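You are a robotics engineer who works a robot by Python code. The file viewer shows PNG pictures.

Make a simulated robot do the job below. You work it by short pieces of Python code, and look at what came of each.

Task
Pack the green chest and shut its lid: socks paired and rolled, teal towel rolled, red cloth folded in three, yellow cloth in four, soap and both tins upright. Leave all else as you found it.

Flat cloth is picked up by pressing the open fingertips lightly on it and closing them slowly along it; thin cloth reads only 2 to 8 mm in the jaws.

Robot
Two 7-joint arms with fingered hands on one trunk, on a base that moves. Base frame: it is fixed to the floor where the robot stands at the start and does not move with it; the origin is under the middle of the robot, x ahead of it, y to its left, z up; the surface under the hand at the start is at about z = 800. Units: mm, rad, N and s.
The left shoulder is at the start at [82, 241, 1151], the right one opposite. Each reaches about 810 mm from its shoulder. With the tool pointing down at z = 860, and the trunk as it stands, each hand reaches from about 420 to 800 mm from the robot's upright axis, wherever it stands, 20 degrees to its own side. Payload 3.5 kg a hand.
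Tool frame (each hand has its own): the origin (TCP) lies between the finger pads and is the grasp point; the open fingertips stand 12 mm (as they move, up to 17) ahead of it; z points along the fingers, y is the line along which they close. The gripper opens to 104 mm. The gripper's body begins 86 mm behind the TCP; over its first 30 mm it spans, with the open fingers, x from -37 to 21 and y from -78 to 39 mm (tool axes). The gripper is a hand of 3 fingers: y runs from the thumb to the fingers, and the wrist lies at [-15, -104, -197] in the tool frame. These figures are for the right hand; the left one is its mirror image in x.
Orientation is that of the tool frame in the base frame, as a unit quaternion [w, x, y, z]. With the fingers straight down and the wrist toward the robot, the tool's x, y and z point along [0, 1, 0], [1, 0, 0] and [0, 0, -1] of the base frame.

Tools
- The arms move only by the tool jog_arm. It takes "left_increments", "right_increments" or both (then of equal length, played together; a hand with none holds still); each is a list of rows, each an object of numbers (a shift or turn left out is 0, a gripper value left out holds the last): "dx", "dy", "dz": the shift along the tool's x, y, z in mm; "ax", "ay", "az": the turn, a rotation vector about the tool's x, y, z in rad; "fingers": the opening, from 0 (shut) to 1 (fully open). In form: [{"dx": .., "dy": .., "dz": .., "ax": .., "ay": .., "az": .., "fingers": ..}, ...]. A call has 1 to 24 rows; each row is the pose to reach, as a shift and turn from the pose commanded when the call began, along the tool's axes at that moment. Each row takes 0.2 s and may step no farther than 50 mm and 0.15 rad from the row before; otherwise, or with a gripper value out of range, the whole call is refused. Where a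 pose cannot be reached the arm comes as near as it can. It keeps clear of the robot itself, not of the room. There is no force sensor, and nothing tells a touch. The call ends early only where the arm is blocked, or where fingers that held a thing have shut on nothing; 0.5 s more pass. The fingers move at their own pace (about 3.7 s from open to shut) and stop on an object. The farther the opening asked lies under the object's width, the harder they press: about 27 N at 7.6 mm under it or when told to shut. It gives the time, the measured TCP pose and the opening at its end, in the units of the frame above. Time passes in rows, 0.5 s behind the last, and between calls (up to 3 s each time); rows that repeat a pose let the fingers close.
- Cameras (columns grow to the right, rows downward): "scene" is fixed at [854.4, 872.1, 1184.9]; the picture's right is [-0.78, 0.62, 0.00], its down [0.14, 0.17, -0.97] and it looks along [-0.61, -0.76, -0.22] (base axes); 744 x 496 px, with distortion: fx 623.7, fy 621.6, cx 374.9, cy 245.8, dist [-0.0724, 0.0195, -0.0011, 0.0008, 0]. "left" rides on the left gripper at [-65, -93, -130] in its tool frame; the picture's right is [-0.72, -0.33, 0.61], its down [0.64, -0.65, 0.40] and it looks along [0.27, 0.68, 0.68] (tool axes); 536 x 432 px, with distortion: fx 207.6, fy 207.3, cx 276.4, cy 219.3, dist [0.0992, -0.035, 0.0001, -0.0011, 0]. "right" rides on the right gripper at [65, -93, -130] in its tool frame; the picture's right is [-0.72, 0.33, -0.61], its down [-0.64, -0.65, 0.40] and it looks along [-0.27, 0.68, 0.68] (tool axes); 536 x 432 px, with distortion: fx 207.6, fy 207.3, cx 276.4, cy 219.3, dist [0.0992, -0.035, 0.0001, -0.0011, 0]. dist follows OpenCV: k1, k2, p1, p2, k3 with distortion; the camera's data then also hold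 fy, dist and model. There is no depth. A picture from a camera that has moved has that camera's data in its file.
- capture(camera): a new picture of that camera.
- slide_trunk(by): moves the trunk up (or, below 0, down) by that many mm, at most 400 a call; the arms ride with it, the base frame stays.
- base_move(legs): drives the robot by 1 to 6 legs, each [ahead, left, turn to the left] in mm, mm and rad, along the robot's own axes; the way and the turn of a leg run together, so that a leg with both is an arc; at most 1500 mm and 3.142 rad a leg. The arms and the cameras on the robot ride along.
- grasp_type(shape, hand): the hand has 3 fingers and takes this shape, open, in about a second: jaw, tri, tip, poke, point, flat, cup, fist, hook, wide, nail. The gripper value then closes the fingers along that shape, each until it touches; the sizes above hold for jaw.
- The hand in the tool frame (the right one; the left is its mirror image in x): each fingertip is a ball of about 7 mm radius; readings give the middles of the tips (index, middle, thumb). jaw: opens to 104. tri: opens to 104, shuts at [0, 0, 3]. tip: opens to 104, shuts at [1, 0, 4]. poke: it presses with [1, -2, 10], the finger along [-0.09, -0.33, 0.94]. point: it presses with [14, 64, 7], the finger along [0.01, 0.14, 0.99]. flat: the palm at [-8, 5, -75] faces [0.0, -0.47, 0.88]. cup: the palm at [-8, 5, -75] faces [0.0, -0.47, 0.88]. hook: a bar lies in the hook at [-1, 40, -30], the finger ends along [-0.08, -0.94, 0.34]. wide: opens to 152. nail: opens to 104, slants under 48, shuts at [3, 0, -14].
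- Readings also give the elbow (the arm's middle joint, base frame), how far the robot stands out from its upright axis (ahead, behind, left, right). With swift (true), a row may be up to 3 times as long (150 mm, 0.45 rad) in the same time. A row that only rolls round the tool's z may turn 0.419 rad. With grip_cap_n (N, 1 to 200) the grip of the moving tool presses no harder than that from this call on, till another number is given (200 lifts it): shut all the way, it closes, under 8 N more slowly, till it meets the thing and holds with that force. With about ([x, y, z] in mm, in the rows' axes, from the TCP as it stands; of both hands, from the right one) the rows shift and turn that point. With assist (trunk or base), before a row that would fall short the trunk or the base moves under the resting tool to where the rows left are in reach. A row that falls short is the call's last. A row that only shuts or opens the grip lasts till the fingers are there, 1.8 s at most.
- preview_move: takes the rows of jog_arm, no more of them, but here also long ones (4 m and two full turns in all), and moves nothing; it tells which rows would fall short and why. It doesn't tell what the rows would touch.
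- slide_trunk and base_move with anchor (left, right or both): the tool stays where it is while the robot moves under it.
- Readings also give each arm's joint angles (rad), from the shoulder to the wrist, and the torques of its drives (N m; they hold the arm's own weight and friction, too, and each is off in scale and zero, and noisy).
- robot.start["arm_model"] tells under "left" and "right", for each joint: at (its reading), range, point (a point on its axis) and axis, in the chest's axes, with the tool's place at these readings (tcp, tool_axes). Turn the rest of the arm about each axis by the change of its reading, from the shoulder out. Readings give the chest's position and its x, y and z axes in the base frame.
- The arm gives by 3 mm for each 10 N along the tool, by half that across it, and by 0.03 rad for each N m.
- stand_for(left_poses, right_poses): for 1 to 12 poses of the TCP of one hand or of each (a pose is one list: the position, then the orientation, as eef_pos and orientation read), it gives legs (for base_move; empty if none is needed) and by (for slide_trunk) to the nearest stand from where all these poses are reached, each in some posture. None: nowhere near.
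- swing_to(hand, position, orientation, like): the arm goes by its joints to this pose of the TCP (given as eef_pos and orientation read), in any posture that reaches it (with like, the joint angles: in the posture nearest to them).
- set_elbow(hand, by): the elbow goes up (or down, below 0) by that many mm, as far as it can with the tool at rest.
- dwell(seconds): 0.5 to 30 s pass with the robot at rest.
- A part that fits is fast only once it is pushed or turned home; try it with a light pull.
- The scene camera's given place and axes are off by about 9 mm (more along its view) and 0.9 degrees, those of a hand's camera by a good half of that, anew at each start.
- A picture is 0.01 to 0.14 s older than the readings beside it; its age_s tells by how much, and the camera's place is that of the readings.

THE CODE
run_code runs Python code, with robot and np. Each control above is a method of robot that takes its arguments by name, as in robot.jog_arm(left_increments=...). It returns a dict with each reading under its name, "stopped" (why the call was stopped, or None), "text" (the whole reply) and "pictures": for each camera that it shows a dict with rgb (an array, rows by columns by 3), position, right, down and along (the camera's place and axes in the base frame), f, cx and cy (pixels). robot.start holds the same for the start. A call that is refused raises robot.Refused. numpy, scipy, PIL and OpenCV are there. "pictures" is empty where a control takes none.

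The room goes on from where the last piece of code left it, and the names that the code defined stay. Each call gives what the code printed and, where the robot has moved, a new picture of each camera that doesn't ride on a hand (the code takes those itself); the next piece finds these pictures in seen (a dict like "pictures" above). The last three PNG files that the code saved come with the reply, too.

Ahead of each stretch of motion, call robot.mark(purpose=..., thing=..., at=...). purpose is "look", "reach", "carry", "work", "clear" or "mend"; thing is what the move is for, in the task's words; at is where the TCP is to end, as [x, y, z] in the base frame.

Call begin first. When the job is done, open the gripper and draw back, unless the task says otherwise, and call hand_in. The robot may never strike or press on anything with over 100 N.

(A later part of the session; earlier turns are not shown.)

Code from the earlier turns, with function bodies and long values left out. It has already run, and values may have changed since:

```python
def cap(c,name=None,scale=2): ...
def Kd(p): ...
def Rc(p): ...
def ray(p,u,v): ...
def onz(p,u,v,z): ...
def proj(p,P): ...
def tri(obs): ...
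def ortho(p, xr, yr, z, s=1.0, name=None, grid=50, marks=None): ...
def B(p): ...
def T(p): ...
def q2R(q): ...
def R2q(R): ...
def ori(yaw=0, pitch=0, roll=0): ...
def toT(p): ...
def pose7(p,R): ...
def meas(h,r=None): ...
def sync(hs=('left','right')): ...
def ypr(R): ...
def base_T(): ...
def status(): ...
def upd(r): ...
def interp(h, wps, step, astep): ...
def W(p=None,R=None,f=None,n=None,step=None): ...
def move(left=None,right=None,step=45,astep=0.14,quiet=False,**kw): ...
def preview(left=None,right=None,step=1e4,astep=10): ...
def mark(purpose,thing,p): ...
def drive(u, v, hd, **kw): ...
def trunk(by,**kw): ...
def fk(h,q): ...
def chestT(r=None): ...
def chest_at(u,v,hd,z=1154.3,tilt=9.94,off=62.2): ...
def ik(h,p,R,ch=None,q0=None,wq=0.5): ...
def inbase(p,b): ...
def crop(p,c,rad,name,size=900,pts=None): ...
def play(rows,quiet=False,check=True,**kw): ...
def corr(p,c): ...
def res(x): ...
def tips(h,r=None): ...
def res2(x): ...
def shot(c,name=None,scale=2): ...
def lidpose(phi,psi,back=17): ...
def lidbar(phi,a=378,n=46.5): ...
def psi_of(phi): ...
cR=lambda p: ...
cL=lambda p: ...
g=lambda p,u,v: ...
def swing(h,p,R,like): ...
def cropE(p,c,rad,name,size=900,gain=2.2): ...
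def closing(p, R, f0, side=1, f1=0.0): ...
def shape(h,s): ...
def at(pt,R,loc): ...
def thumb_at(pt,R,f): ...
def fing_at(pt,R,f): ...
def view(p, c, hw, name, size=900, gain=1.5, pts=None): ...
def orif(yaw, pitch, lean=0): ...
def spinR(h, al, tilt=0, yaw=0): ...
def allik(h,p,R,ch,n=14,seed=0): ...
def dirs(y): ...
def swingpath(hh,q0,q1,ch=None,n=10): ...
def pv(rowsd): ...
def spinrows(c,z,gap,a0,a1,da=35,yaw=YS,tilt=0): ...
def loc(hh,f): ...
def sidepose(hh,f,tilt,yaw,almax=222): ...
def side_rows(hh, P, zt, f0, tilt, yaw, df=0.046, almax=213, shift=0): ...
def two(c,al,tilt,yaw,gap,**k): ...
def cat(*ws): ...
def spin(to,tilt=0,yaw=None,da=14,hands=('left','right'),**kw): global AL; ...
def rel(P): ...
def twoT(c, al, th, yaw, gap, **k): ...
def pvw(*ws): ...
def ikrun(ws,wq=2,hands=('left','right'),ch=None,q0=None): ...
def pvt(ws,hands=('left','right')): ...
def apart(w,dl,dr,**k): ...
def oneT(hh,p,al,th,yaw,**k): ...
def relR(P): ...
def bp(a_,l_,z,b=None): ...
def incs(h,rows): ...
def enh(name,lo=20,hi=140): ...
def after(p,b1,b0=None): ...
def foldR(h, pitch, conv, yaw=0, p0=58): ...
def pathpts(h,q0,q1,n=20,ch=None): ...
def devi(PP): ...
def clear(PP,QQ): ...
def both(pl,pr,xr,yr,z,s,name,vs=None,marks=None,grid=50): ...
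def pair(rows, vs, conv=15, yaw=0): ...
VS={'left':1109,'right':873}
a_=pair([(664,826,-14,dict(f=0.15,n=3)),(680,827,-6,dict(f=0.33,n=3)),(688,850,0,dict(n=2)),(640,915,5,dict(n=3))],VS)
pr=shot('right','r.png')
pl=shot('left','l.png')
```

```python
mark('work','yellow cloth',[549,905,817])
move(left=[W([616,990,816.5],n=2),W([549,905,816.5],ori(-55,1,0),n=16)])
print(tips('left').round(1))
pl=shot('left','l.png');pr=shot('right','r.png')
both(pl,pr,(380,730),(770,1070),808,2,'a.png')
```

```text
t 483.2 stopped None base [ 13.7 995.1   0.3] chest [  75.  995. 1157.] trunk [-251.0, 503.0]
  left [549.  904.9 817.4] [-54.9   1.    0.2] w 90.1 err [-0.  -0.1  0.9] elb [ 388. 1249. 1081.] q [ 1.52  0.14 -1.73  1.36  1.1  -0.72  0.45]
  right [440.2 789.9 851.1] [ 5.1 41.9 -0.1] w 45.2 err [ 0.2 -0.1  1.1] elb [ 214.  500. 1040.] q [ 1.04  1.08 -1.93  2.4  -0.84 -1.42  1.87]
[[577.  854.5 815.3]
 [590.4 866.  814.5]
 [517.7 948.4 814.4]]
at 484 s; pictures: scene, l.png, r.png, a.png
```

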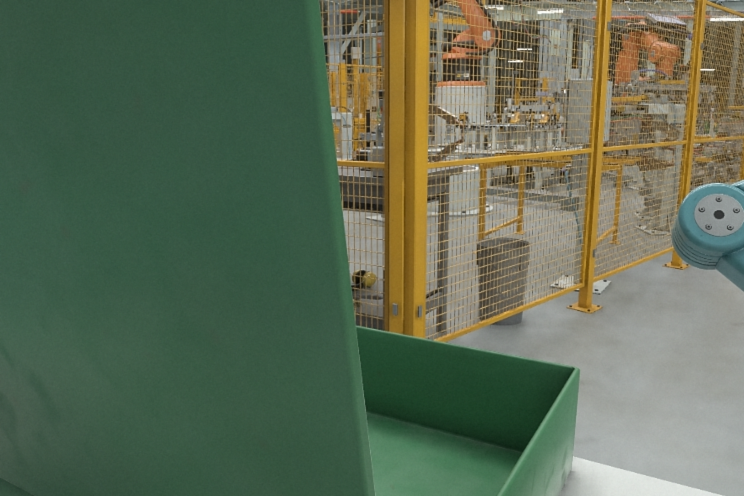

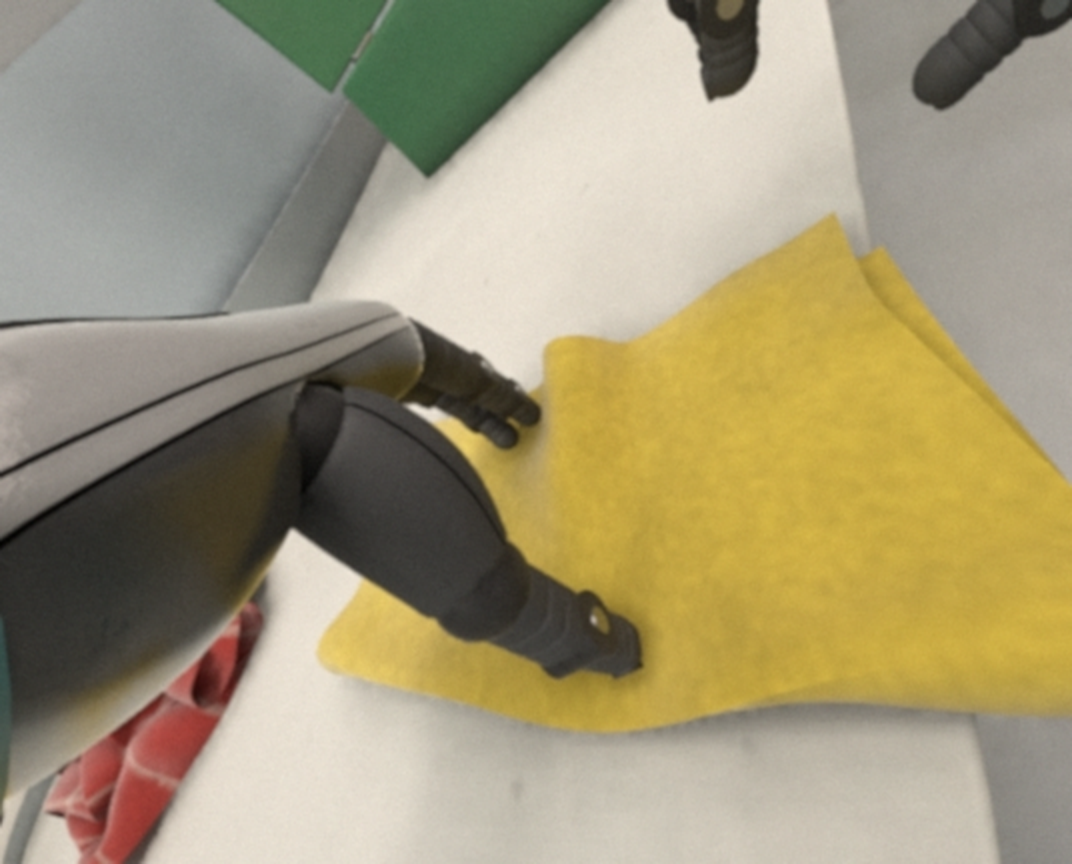

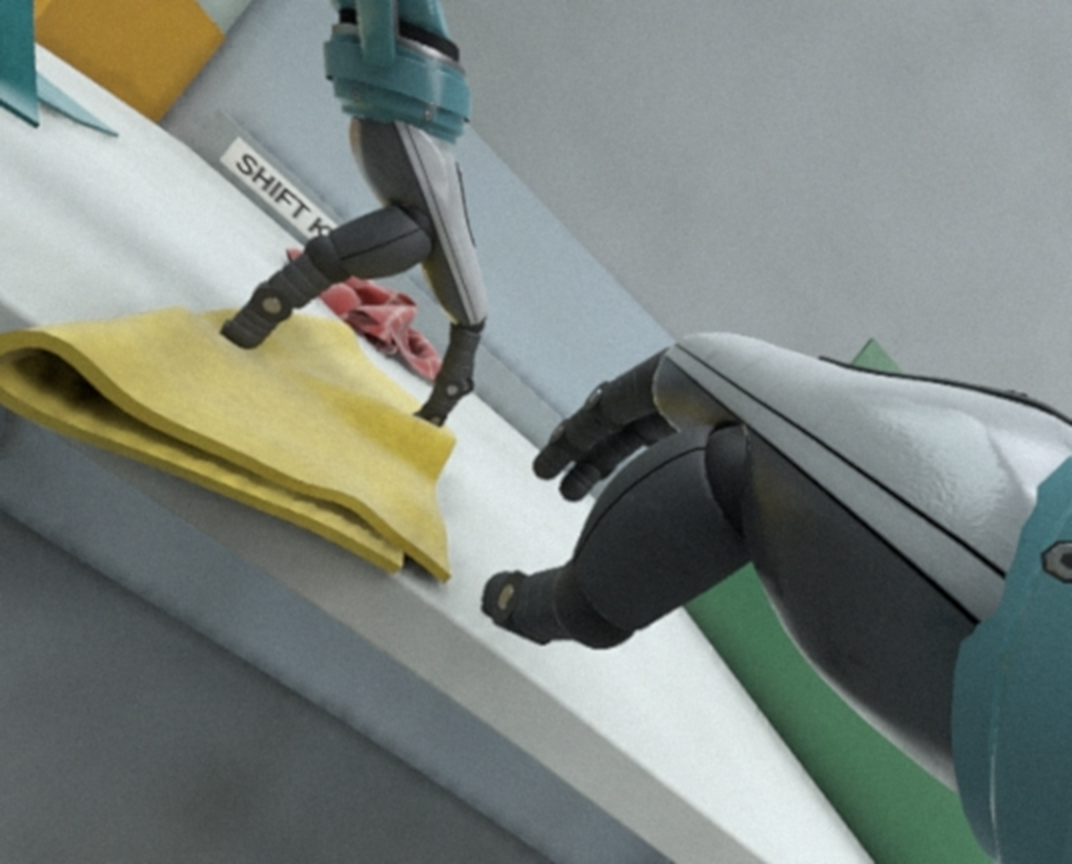

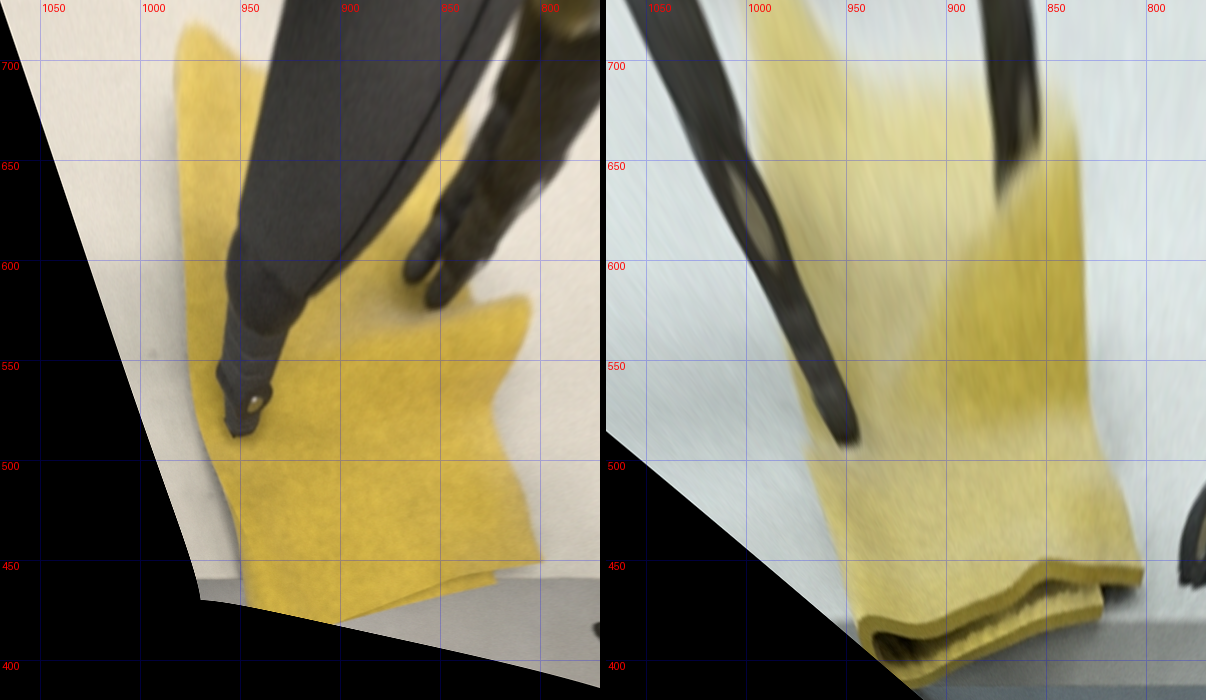

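```python
mark('work','yellow cloth',[544,909,817])
move(left=[W([558,913,816.5],ori(-42,1,0),n=4),W([544,909.5,816.5],n=4)])
pl=shot('left','l.png');pr=shot('right','r.png')
both(pl,pr,(380,730),(770,1070),806,2,'a.png')
```

```text
t 485.9 stopped None base [ 13.7 995.1   0.3] chest [  75.  995. 1156.] trunk [-251.0, 503.0]
  left [543.3 909.3 817.2] [-42.2   1.    0.1] w 91.3 err [-0.7 -0.2  0.7] elb [ 388. 1252. 1077.] q [ 1.5   0.15 -1.72  1.46  0.86 -0.86  0.84]
  right [440.2 789.8 851. ] [ 5.1 41.9 -0.1] w 45.2 err [ 0.2 -0.2  1. ] elb [ 214.  500. 1039.] q [ 1.04  1.09 -1.93  2.4  -0.84 -1.42  1.87]
at 486 s; pictures: scene, l.png, r.png, a.png
```

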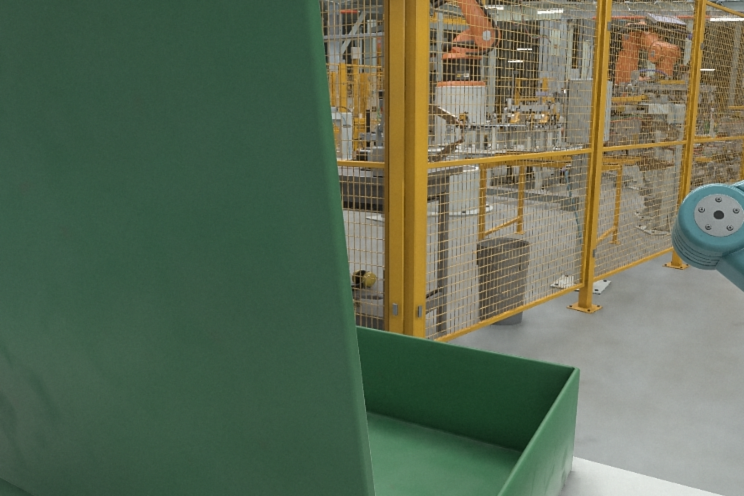

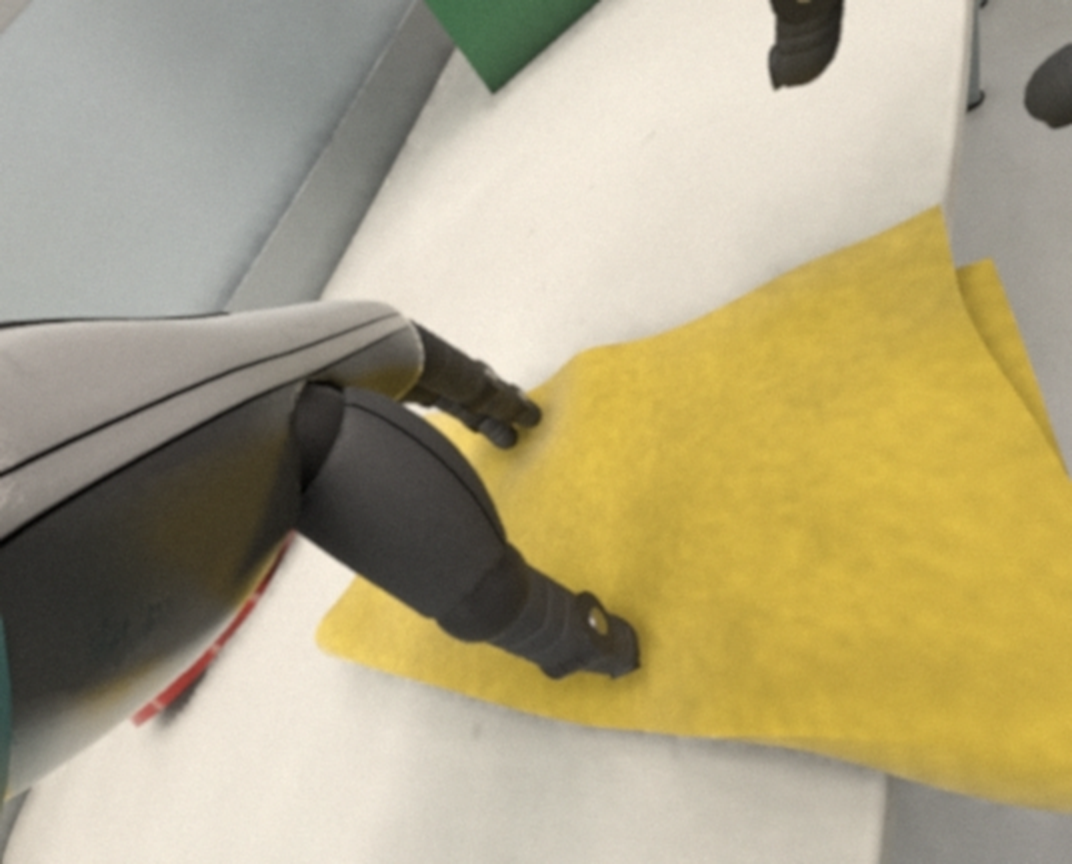

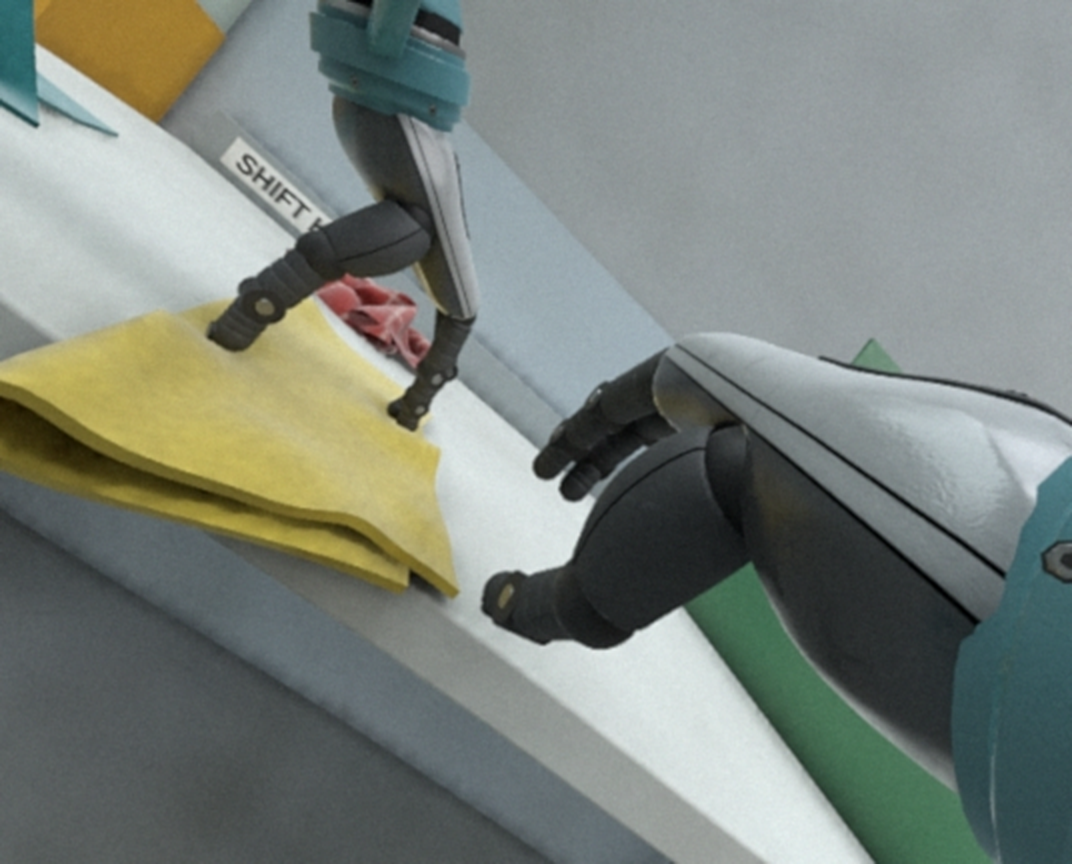

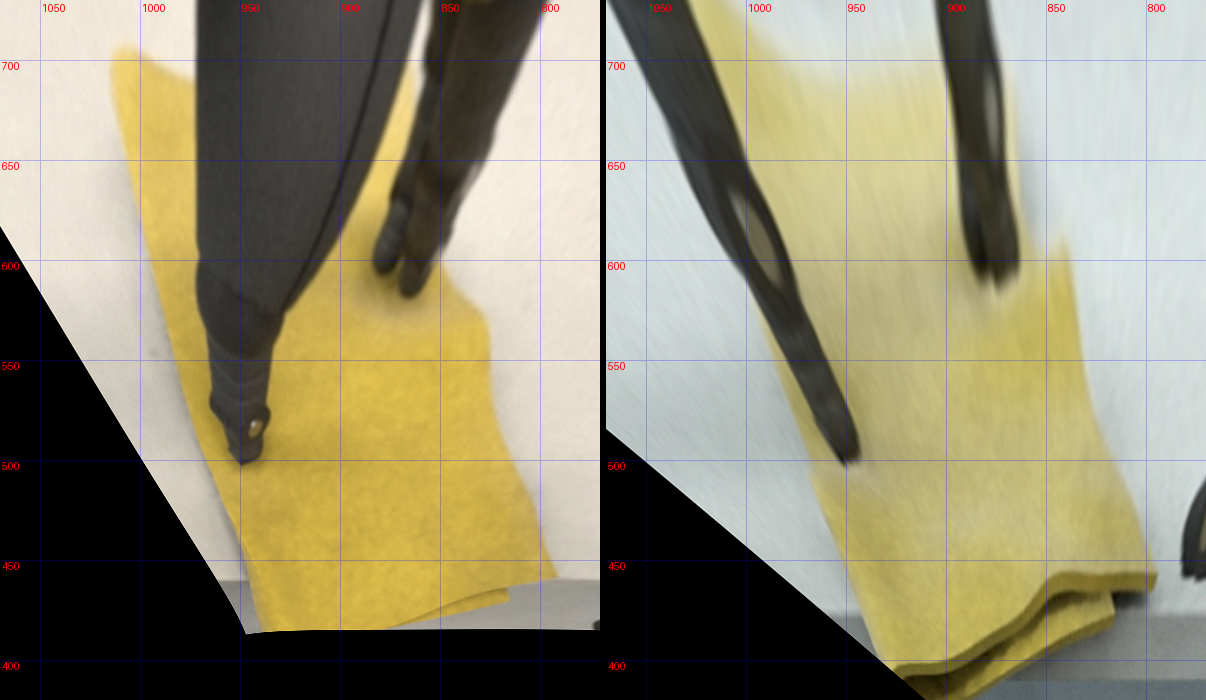

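```python
mark('reach','yellow cloth',[433,875,806])
Rg=ori(17,62,0)
move(left=[W([536,907.5,816.5],n=3),W(n=8)],right=[W([392,825,835],ori(12,54,0),f=0.5,n=4),W([385,860,806],Rg,n=3),W([433,875,806],Rg,n=4)])
pl=shot('left','l.png');pr=shot('right','r.png')
print(tips('right').round(1))
```

```text
t 489.3 stopped None base [ 13.7 995.    0.3] chest [  75.  995. 1157.] trunk [-251.0, 503.0]
  left [535.6 907.2 817.3] [-42.2   1.    0.1] w 89.7 err [-0.4 -0.3  0.8] elb [ 387. 1252. 1076.] q [ 1.5   0.15 -1.72  1.48  0.84 -0.87  0.87]
  right [433.4 874.6 806.5] [17.1 62.  -0.3] w 50.7 err [ 0.4 -0.4  0.5] elb [239. 566. 966.] q [ 0.88  0.76 -2.01  1.96 -1.36 -1.49  2.1 ]
[[449.8 886.2 834.4]
 [455.6 869.3 833.7]
 [420.6 869.4 774.8]]
at 490 s; pictures: scene, l.png, r.png
```

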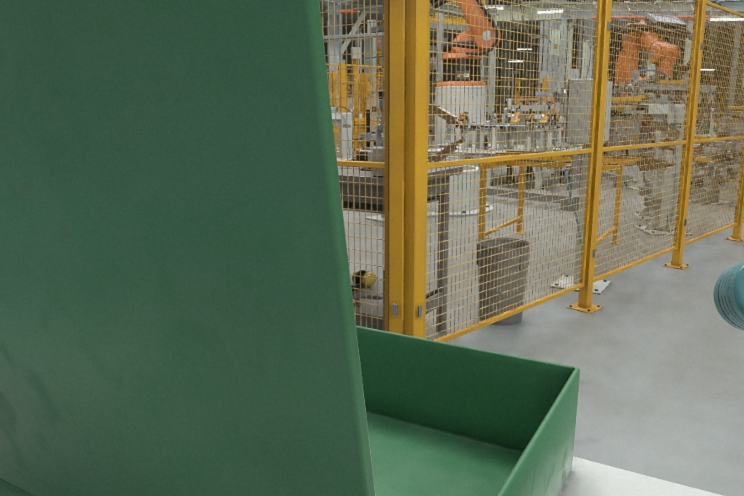

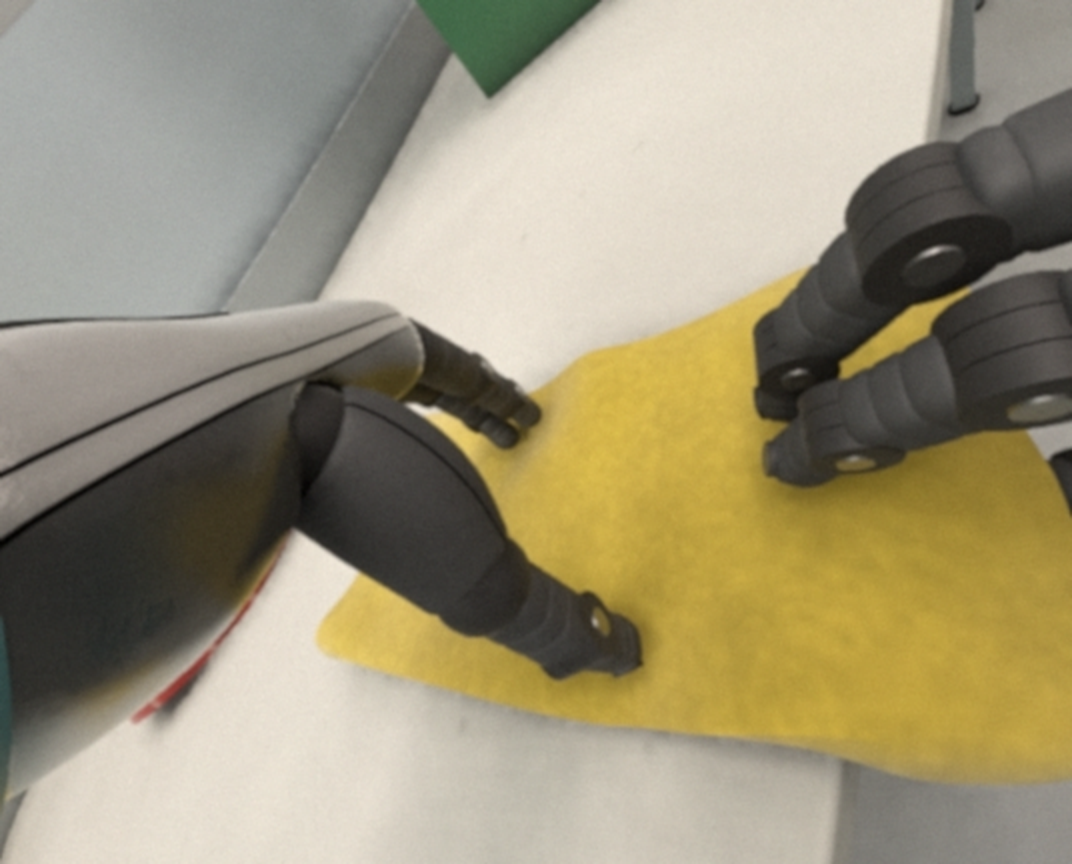

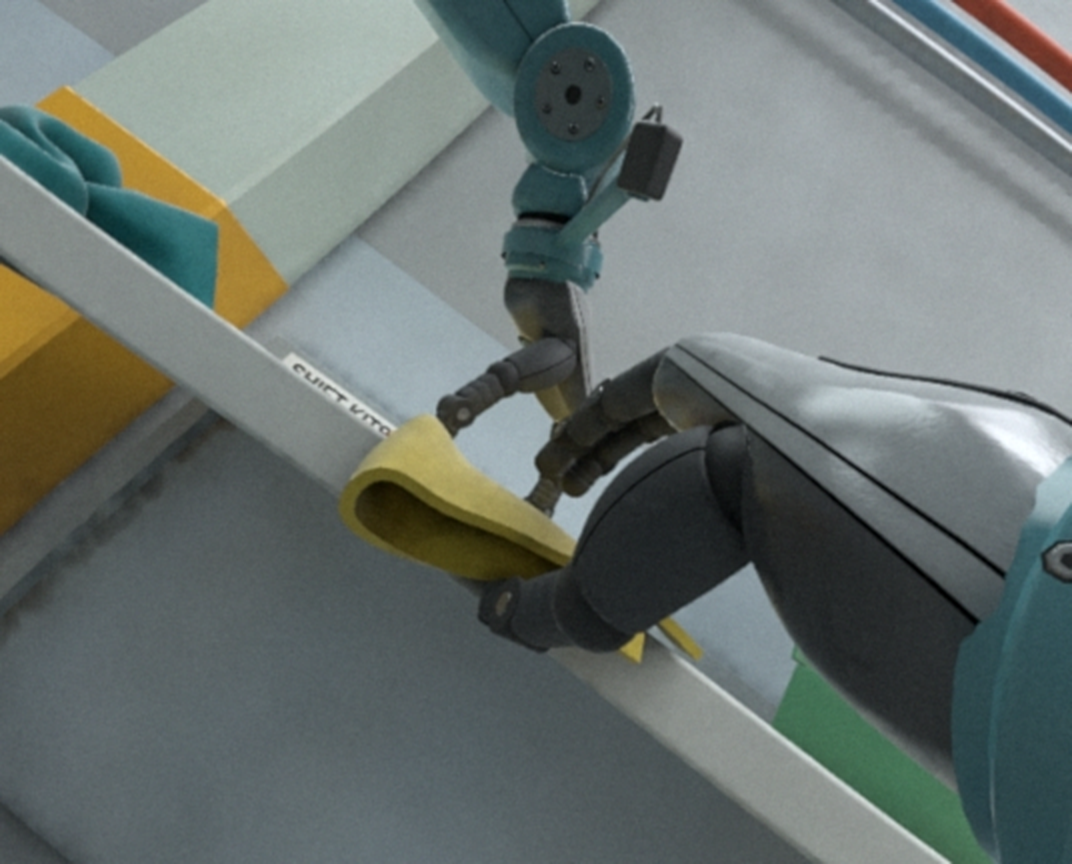

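```python
mark('reach','yellow cloth',[424.5,873,808.5])
move(right=[W([424.5,873,808.5],f=0.0,n=10),W(n=1)],grip_cap_n=9)
mark('clear','yellow cloth',[560,1100,1020])
move(left=[W([536,907.5,850],n=2),W([560,1100,1020],ori(-35,10,0),f=0.5,n=7)])
pl=shot('left','l.png');pr=shot('right','r.png')
print(tips('right').round(1))
both(pl,pr,(380,730),(770,1070),806,2,'a.png')
```

```text
t 494.7 stopped None base [ 13.7 995.1   0.3] chest [  75.  995. 1157.] trunk [-251.0, 503.0]
  left [535.1 907.2 817.3] [-42.2   1.1  -0. ] w 88.1 err [-0.9 -0.3  0.8] elb [ 387. 1252. 1076.] q [ 1.49  0.15 -1.72  1.49  0.83 -0.87  0.87]
  right [424.8 873.2 809.5] [17.1 62.  -0.4] w 0.0 err [0.3 0.2 1. ] elb [235. 563. 966.] q [ 0.86  0.77 -2.01  1.98 -1.38 -1.5   2.08]
t 497.1 stopped None base [ 13.7 995.    0.3] chest [  75.  995. 1158.] trunk [-251.0, 503.0]
  left [ 559.4 1100.1 1020.3] [-35.2  10.    0.2] w 51.9 err [-0.6  0.1  0.3] elb [ 321. 1435. 1172.] q [ 1.81  0.82 -1.52  1.98  1.17 -0.97  0.69]
  right [424.8 873.  809.3] [17.1 62.  -0.4] w 0.0 err [0.3 0.  0.8] elb [235. 563. 966.] q [ 0.86  0.77 -2.01  1.98 -1.38 -1.5   2.09]
[[428.9 881.3 810.7]
 [436.4 864.4 811.6]
 [422.3 871.8 795.5]]
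at 498 s; pictures: scene, l.png, r.png, a.png
```

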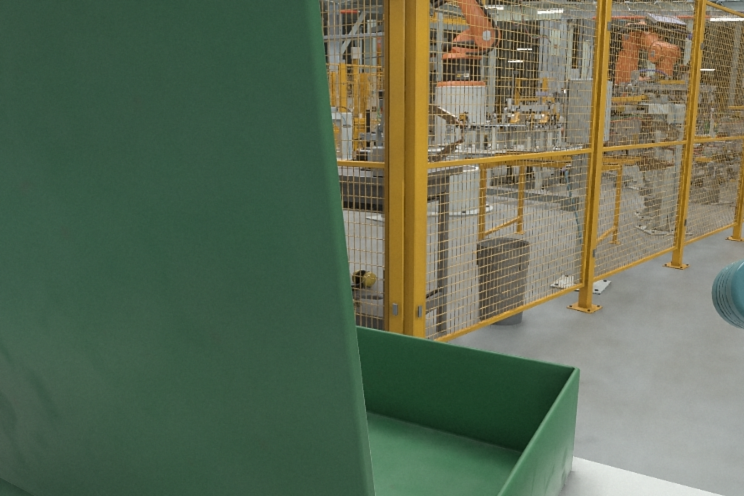

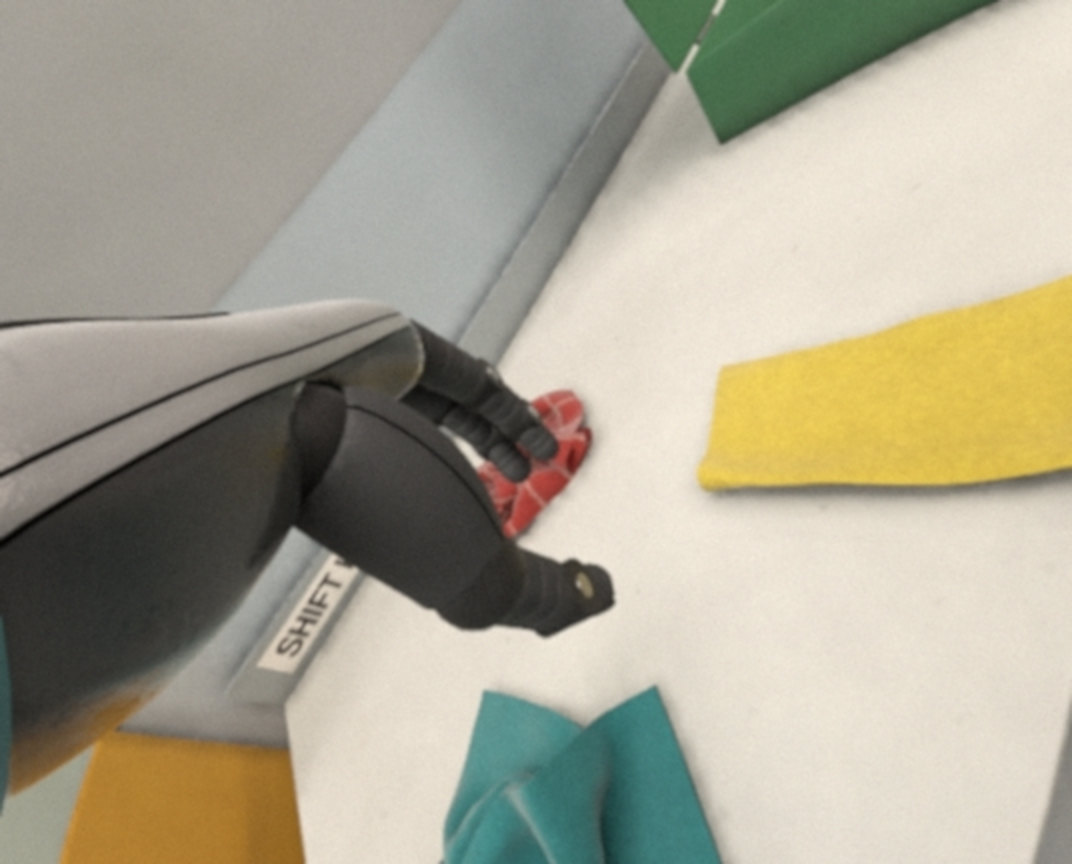

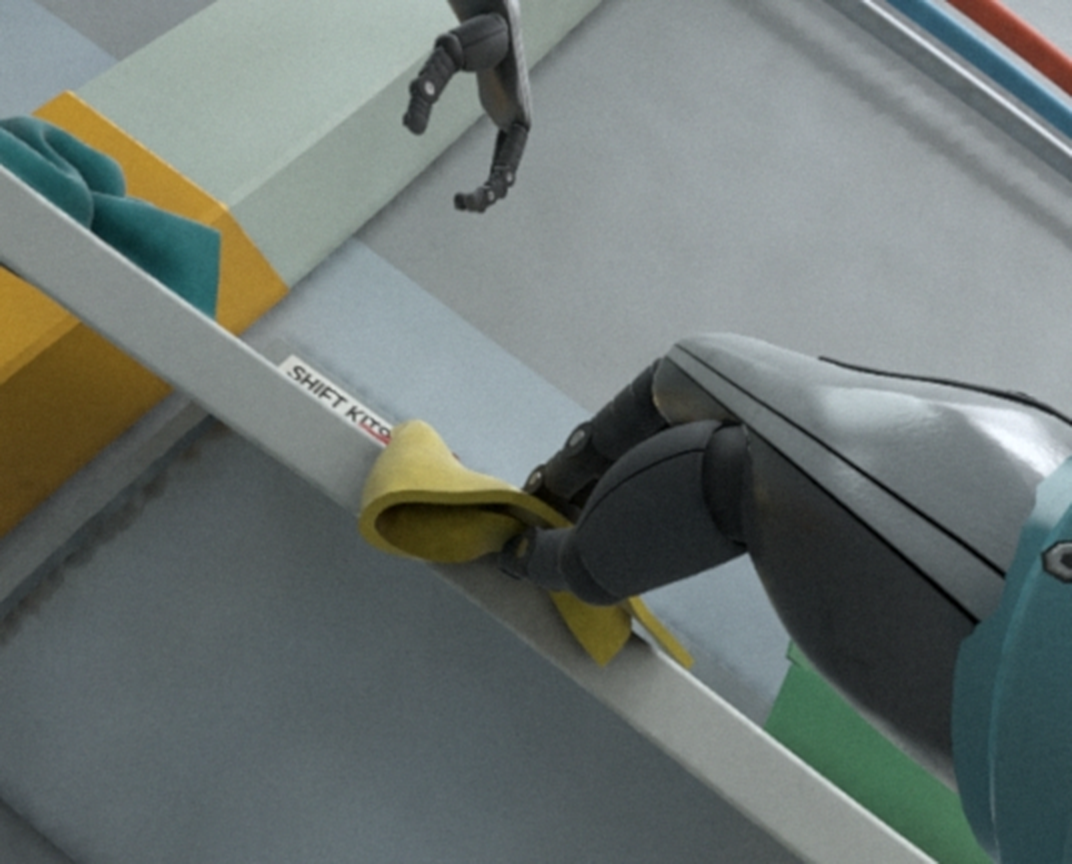

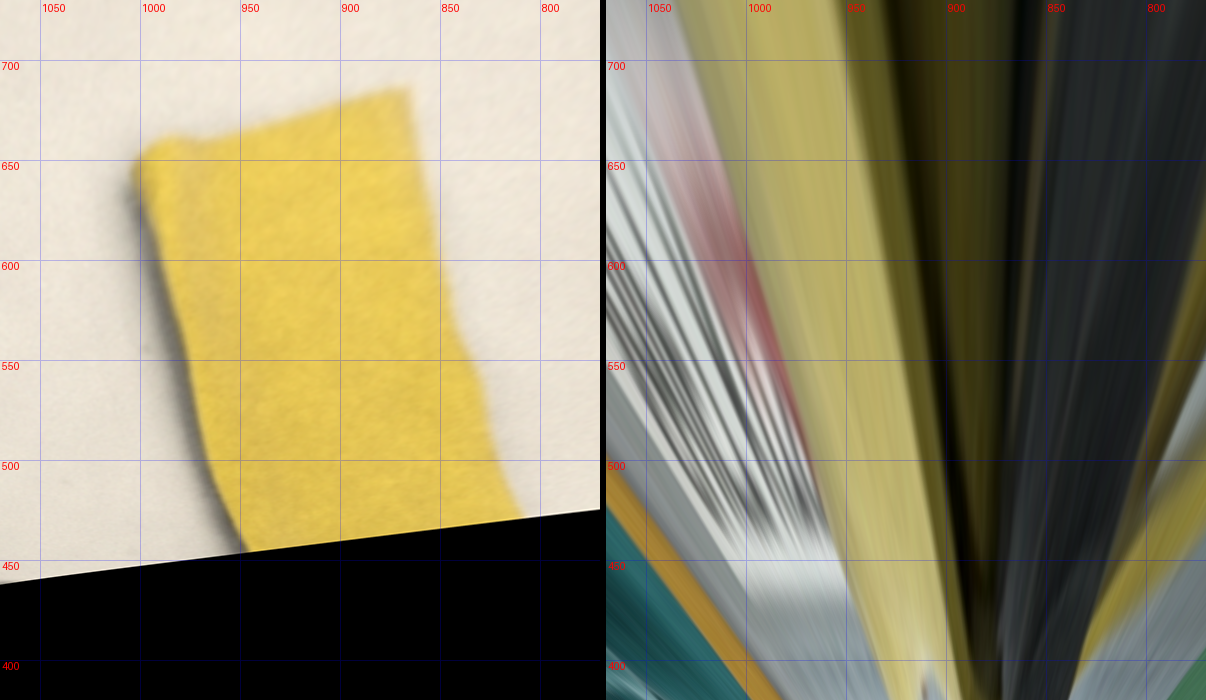

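```python
mark('carry','yellow cloth',[555,905,935])
move(right=[W([432,875,828],ori(17,58,0),n=2),W([480,888,872],ori(17,44,0),n=3),W([555,908,935],ori(17,28,0),n=4)])
pl=shot('left','l.png');pr=shot('right','r.png')
```

```text
t 500.1 stopped None base [ 13.7 995.    0.3] chest [  75.  995. 1156.] trunk [-251.0, 503.0]
  left [ 559.3 1099.3 1020.6] [-35.2   9.9   0.3] w 51.9 err [-0.7 -0.7  0.6] elb [ 322. 1435. 1172.] q [ 1.82  0.81 -1.51  1.98  1.17 -0.98  0.69]
  right [555.  908.2 936.1] [17.2 27.9 -0. ] w 0.0 err [0.  0.2 1.1] elb [ 329.  567. 1102.] q [ 1.54  0.76 -1.69  2.2   0.16 -1.16  1.51]
at 500 s; pictures: scene, l.png, r.png
```

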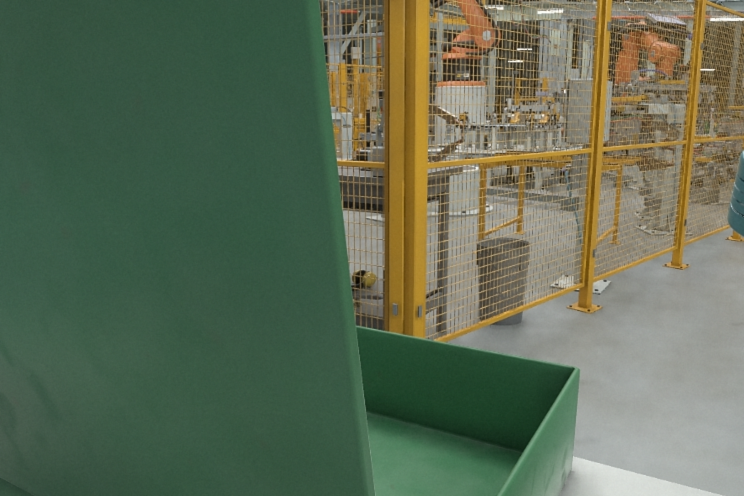

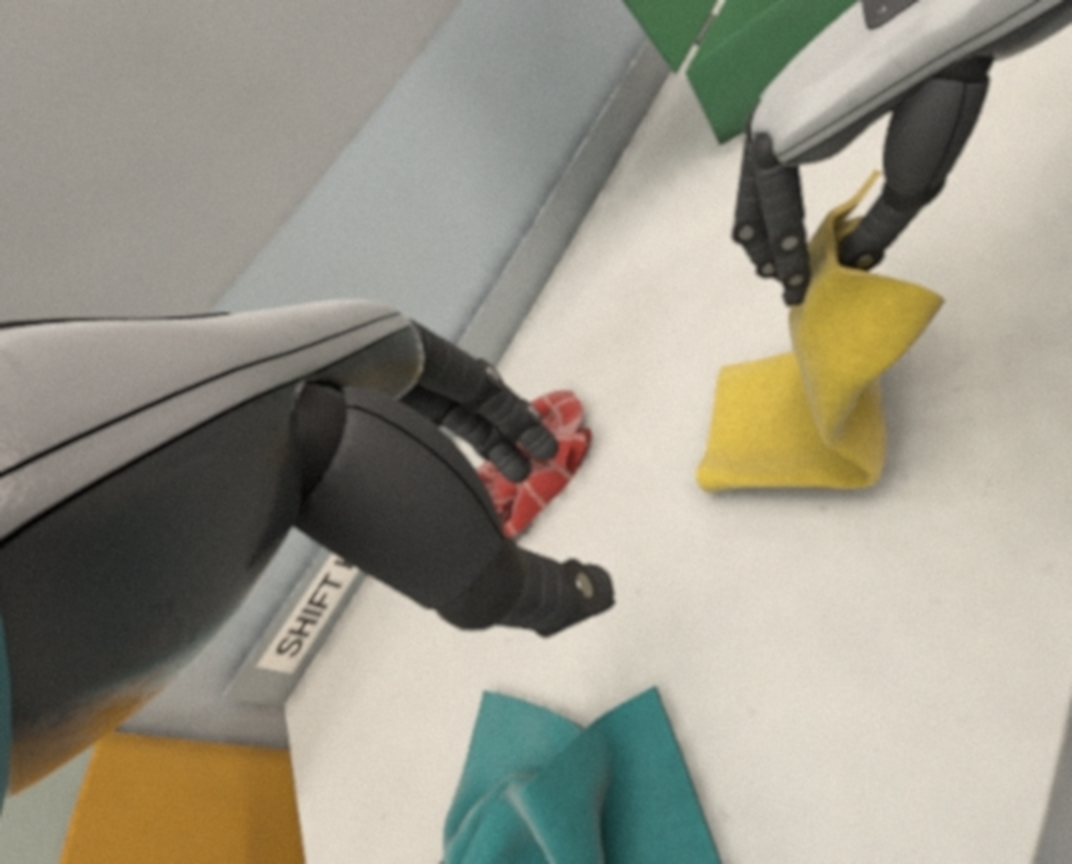

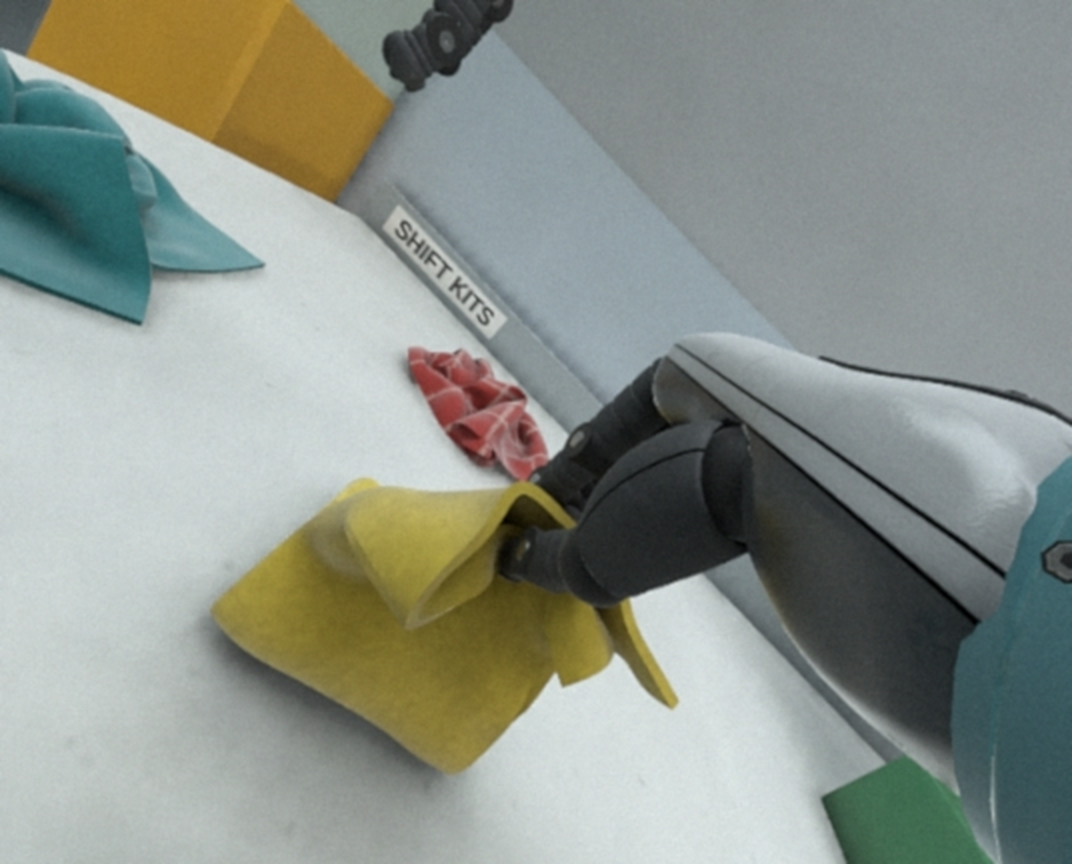

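```python
ws=[{'right':W(p_,R_)} for p_,R_ in[([585,905,1010],ori(15,14,0)),([600,885,1110],ori(10,12,0)),([560,830,1225],ori(2,18,0))]]
ikrun(ws,hands=('right',));print(pvt(ws,('right',)))
ch=chest_at(200,380,0,1156,9.7,60.5)
ws2=[{'right':W(p_,R_)} for p_,R_ in[([746,215,1225],ori(2,18,0)),([715,190,1080],ori(2,10,0)),([850,190,945],ori(2,8,0)),([790,190,890],ori(2,22,0)),([738,190,835],ori(2,32,0))]]
ikrun(ws2,hands=('right',),ch=ch,q0={'right':[2.0,0.8,-1.2,2.0,1.0,-1.5,1.0]})
```

```text
right [ 1.78  0.67 -1.54  1.99  0.81 -1.21  1.2 ] 0.0 elb [ 349.  589. 1164.] wr [ 445.  852. 1176.] cam [ 451.  936. 1114.]
right [ 1.96  0.63 -1.42  1.83  1.08 -1.35  1.07] 0.0 elb [ 348.  599. 1214.] wr [ 462.  845. 1281.] cam [ 473.  929. 1218.]
right [ 2.18  0.74 -1.31  1.9   1.19 -1.57  1.09] 0.0 elb [ 311.  572. 1262.] wr [ 400.  809. 1380.] cam [ 429.  890. 1320.]
every row is in reach
right [ 2.07  0.71 -1.18  1.9   1.13 -1.65  1.05] 0.0 elb [ 509.  -37. 1243.] wr [ 586.  194. 1380.] cam [ 615.  275. 1320.]
right [ 1.83  0.91 -1.28  2.19  1.05 -1.54  1.19] 0.0 elb [ 485.  -82. 1179.] wr [ 579.  170. 1256.] cam [ 599.  251. 1192.]
right [ 1.59  0.7  -1.44  1.62  0.81 -1.13  1.02] 0.0 elb [ 527.  -33. 1119.] wr [ 720.  170. 1126.] cam [ 738.  251. 1061.]
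right [ 1.32  0.86 -1.46  2.    0.22 -1.13  1.39] 0.0 elb [ 480.  -71. 1066.] wr [ 620.  169. 1034.] cam [653. 250. 976.]
right [ 1.06  0.91 -1.55  2.11 -0.32 -1.18  1.66] 0.0 elb [ 443.  -81. 1023.] wr [546. 168. 947.] cam [588. 250. 896.]
at 504 s; pictures: scene
```

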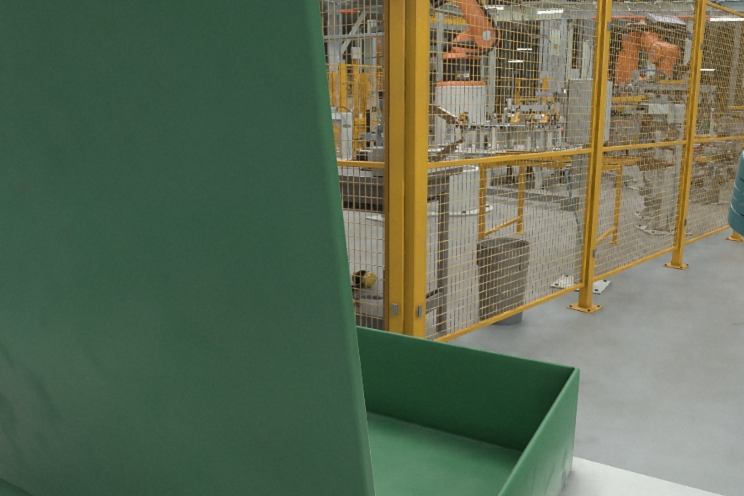

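```python
mark('carry','yellow cloth',[560,830,1225])
move(right=[W([585,908,1010],ori(15,14,0),n=3),W([600,890,1110],ori(10,12,0),n=4),W([560,830,1225],ori(2,16,0),n=5)],left=[W([560,1110,1050],ori(-55,15,0),n=12)])
pl=shot('left','l.png');pr=shot('right','r.png')
```

```text
t 506.7 stopped None base [ 13.8 995.1   0.3] chest [  75.  995. 1157.] trunk [-251.0, 503.0]
  left [ 559.5 1109.4 1049.8] [-55.   15.2  -0.2] w 51.9 err [-0.5 -0.6 -0.2] elb [ 305. 1453. 1166.] q [ 1.78  0.89 -1.43  1.85  1.64 -0.82  0.01]
  right [ 559.5  830.4 1225.9] [ 2.2 16.1 -0.2] w 0.0 err [-0.5  0.4  0.9] elb [ 309.  574. 1271.] q [ 2.22  0.73 -1.36  1.87  1.24 -1.56  1.07]
at 507 s; pictures: scene, l.png, r.png
```

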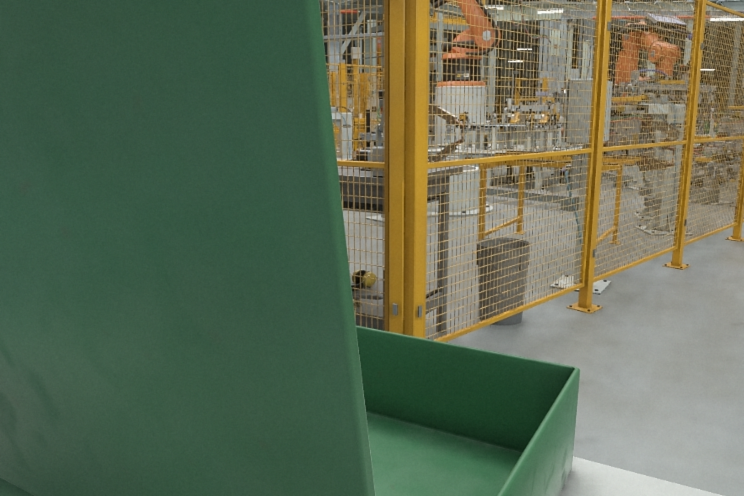

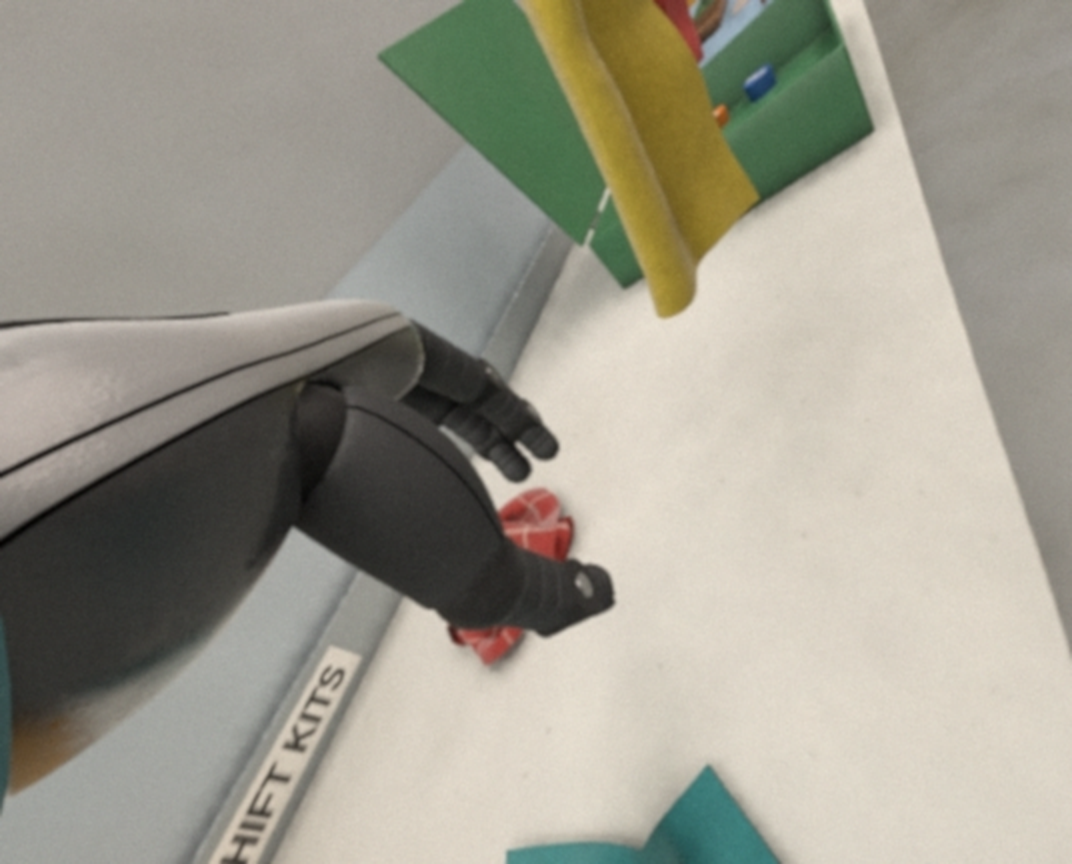

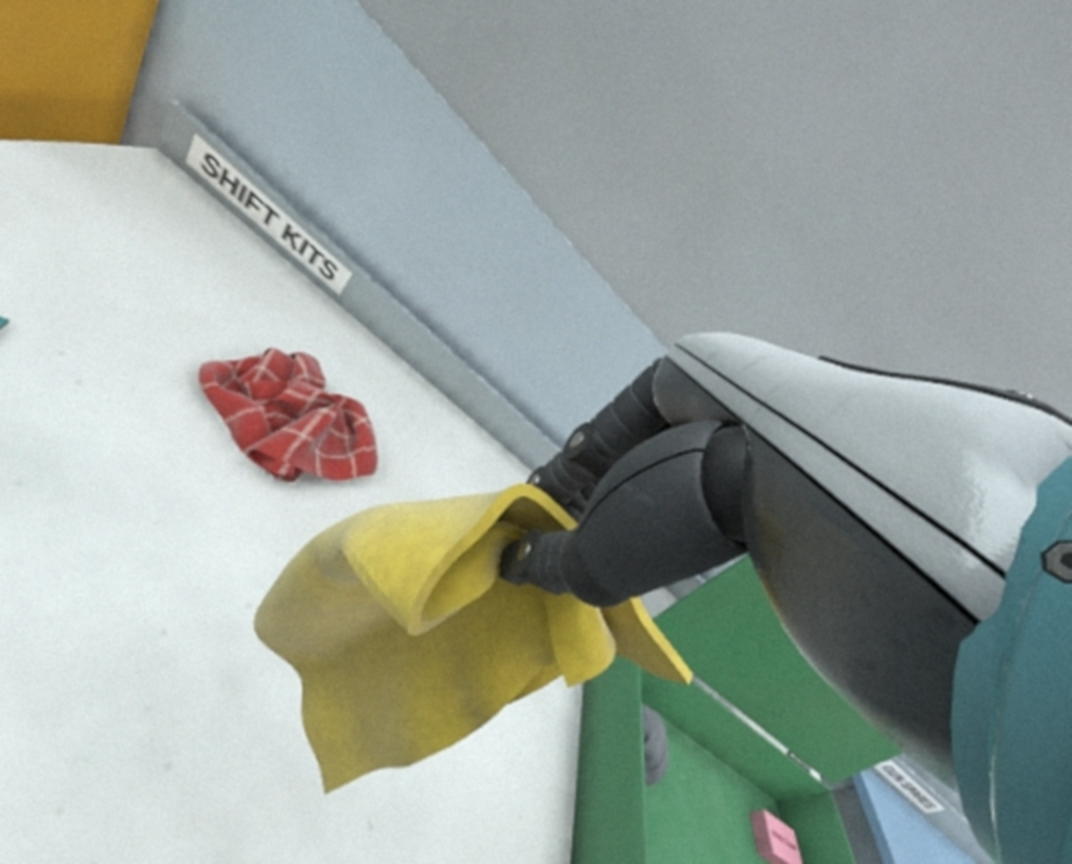

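```python
mark('carry','yellow cloth',after(meas('right')[0],(125,370,0)))
drive(125,370,0)
pl=shot('left','l.png');pr=shot('right','r.png');ps=shot('scene')
```

```text
t 510.8 stopped None base [118.1 374.7  -0.8] chest [ 182.  373. 1157.] trunk [-251.0, 503.0]
  left [ 667.2  481.6 1050.5] [-55.7  15.3  -0.2] w 51.9 err [0. 0. 0.] elb [ 417.  828. 1166.] q [ 1.78  0.89 -1.43  1.85  1.64 -0.82  0.01]
  right [ 664.3  202.9 1225.5] [ 1.3 15.9  0. ] w 0.0 err [0. 0. 0.] elb [ 410.  -51. 1270.] q [ 2.22  0.73 -1.35  1.86  1.24 -1.55  1.07]
at 512 s; pictures: scene, l.png, r.png
```

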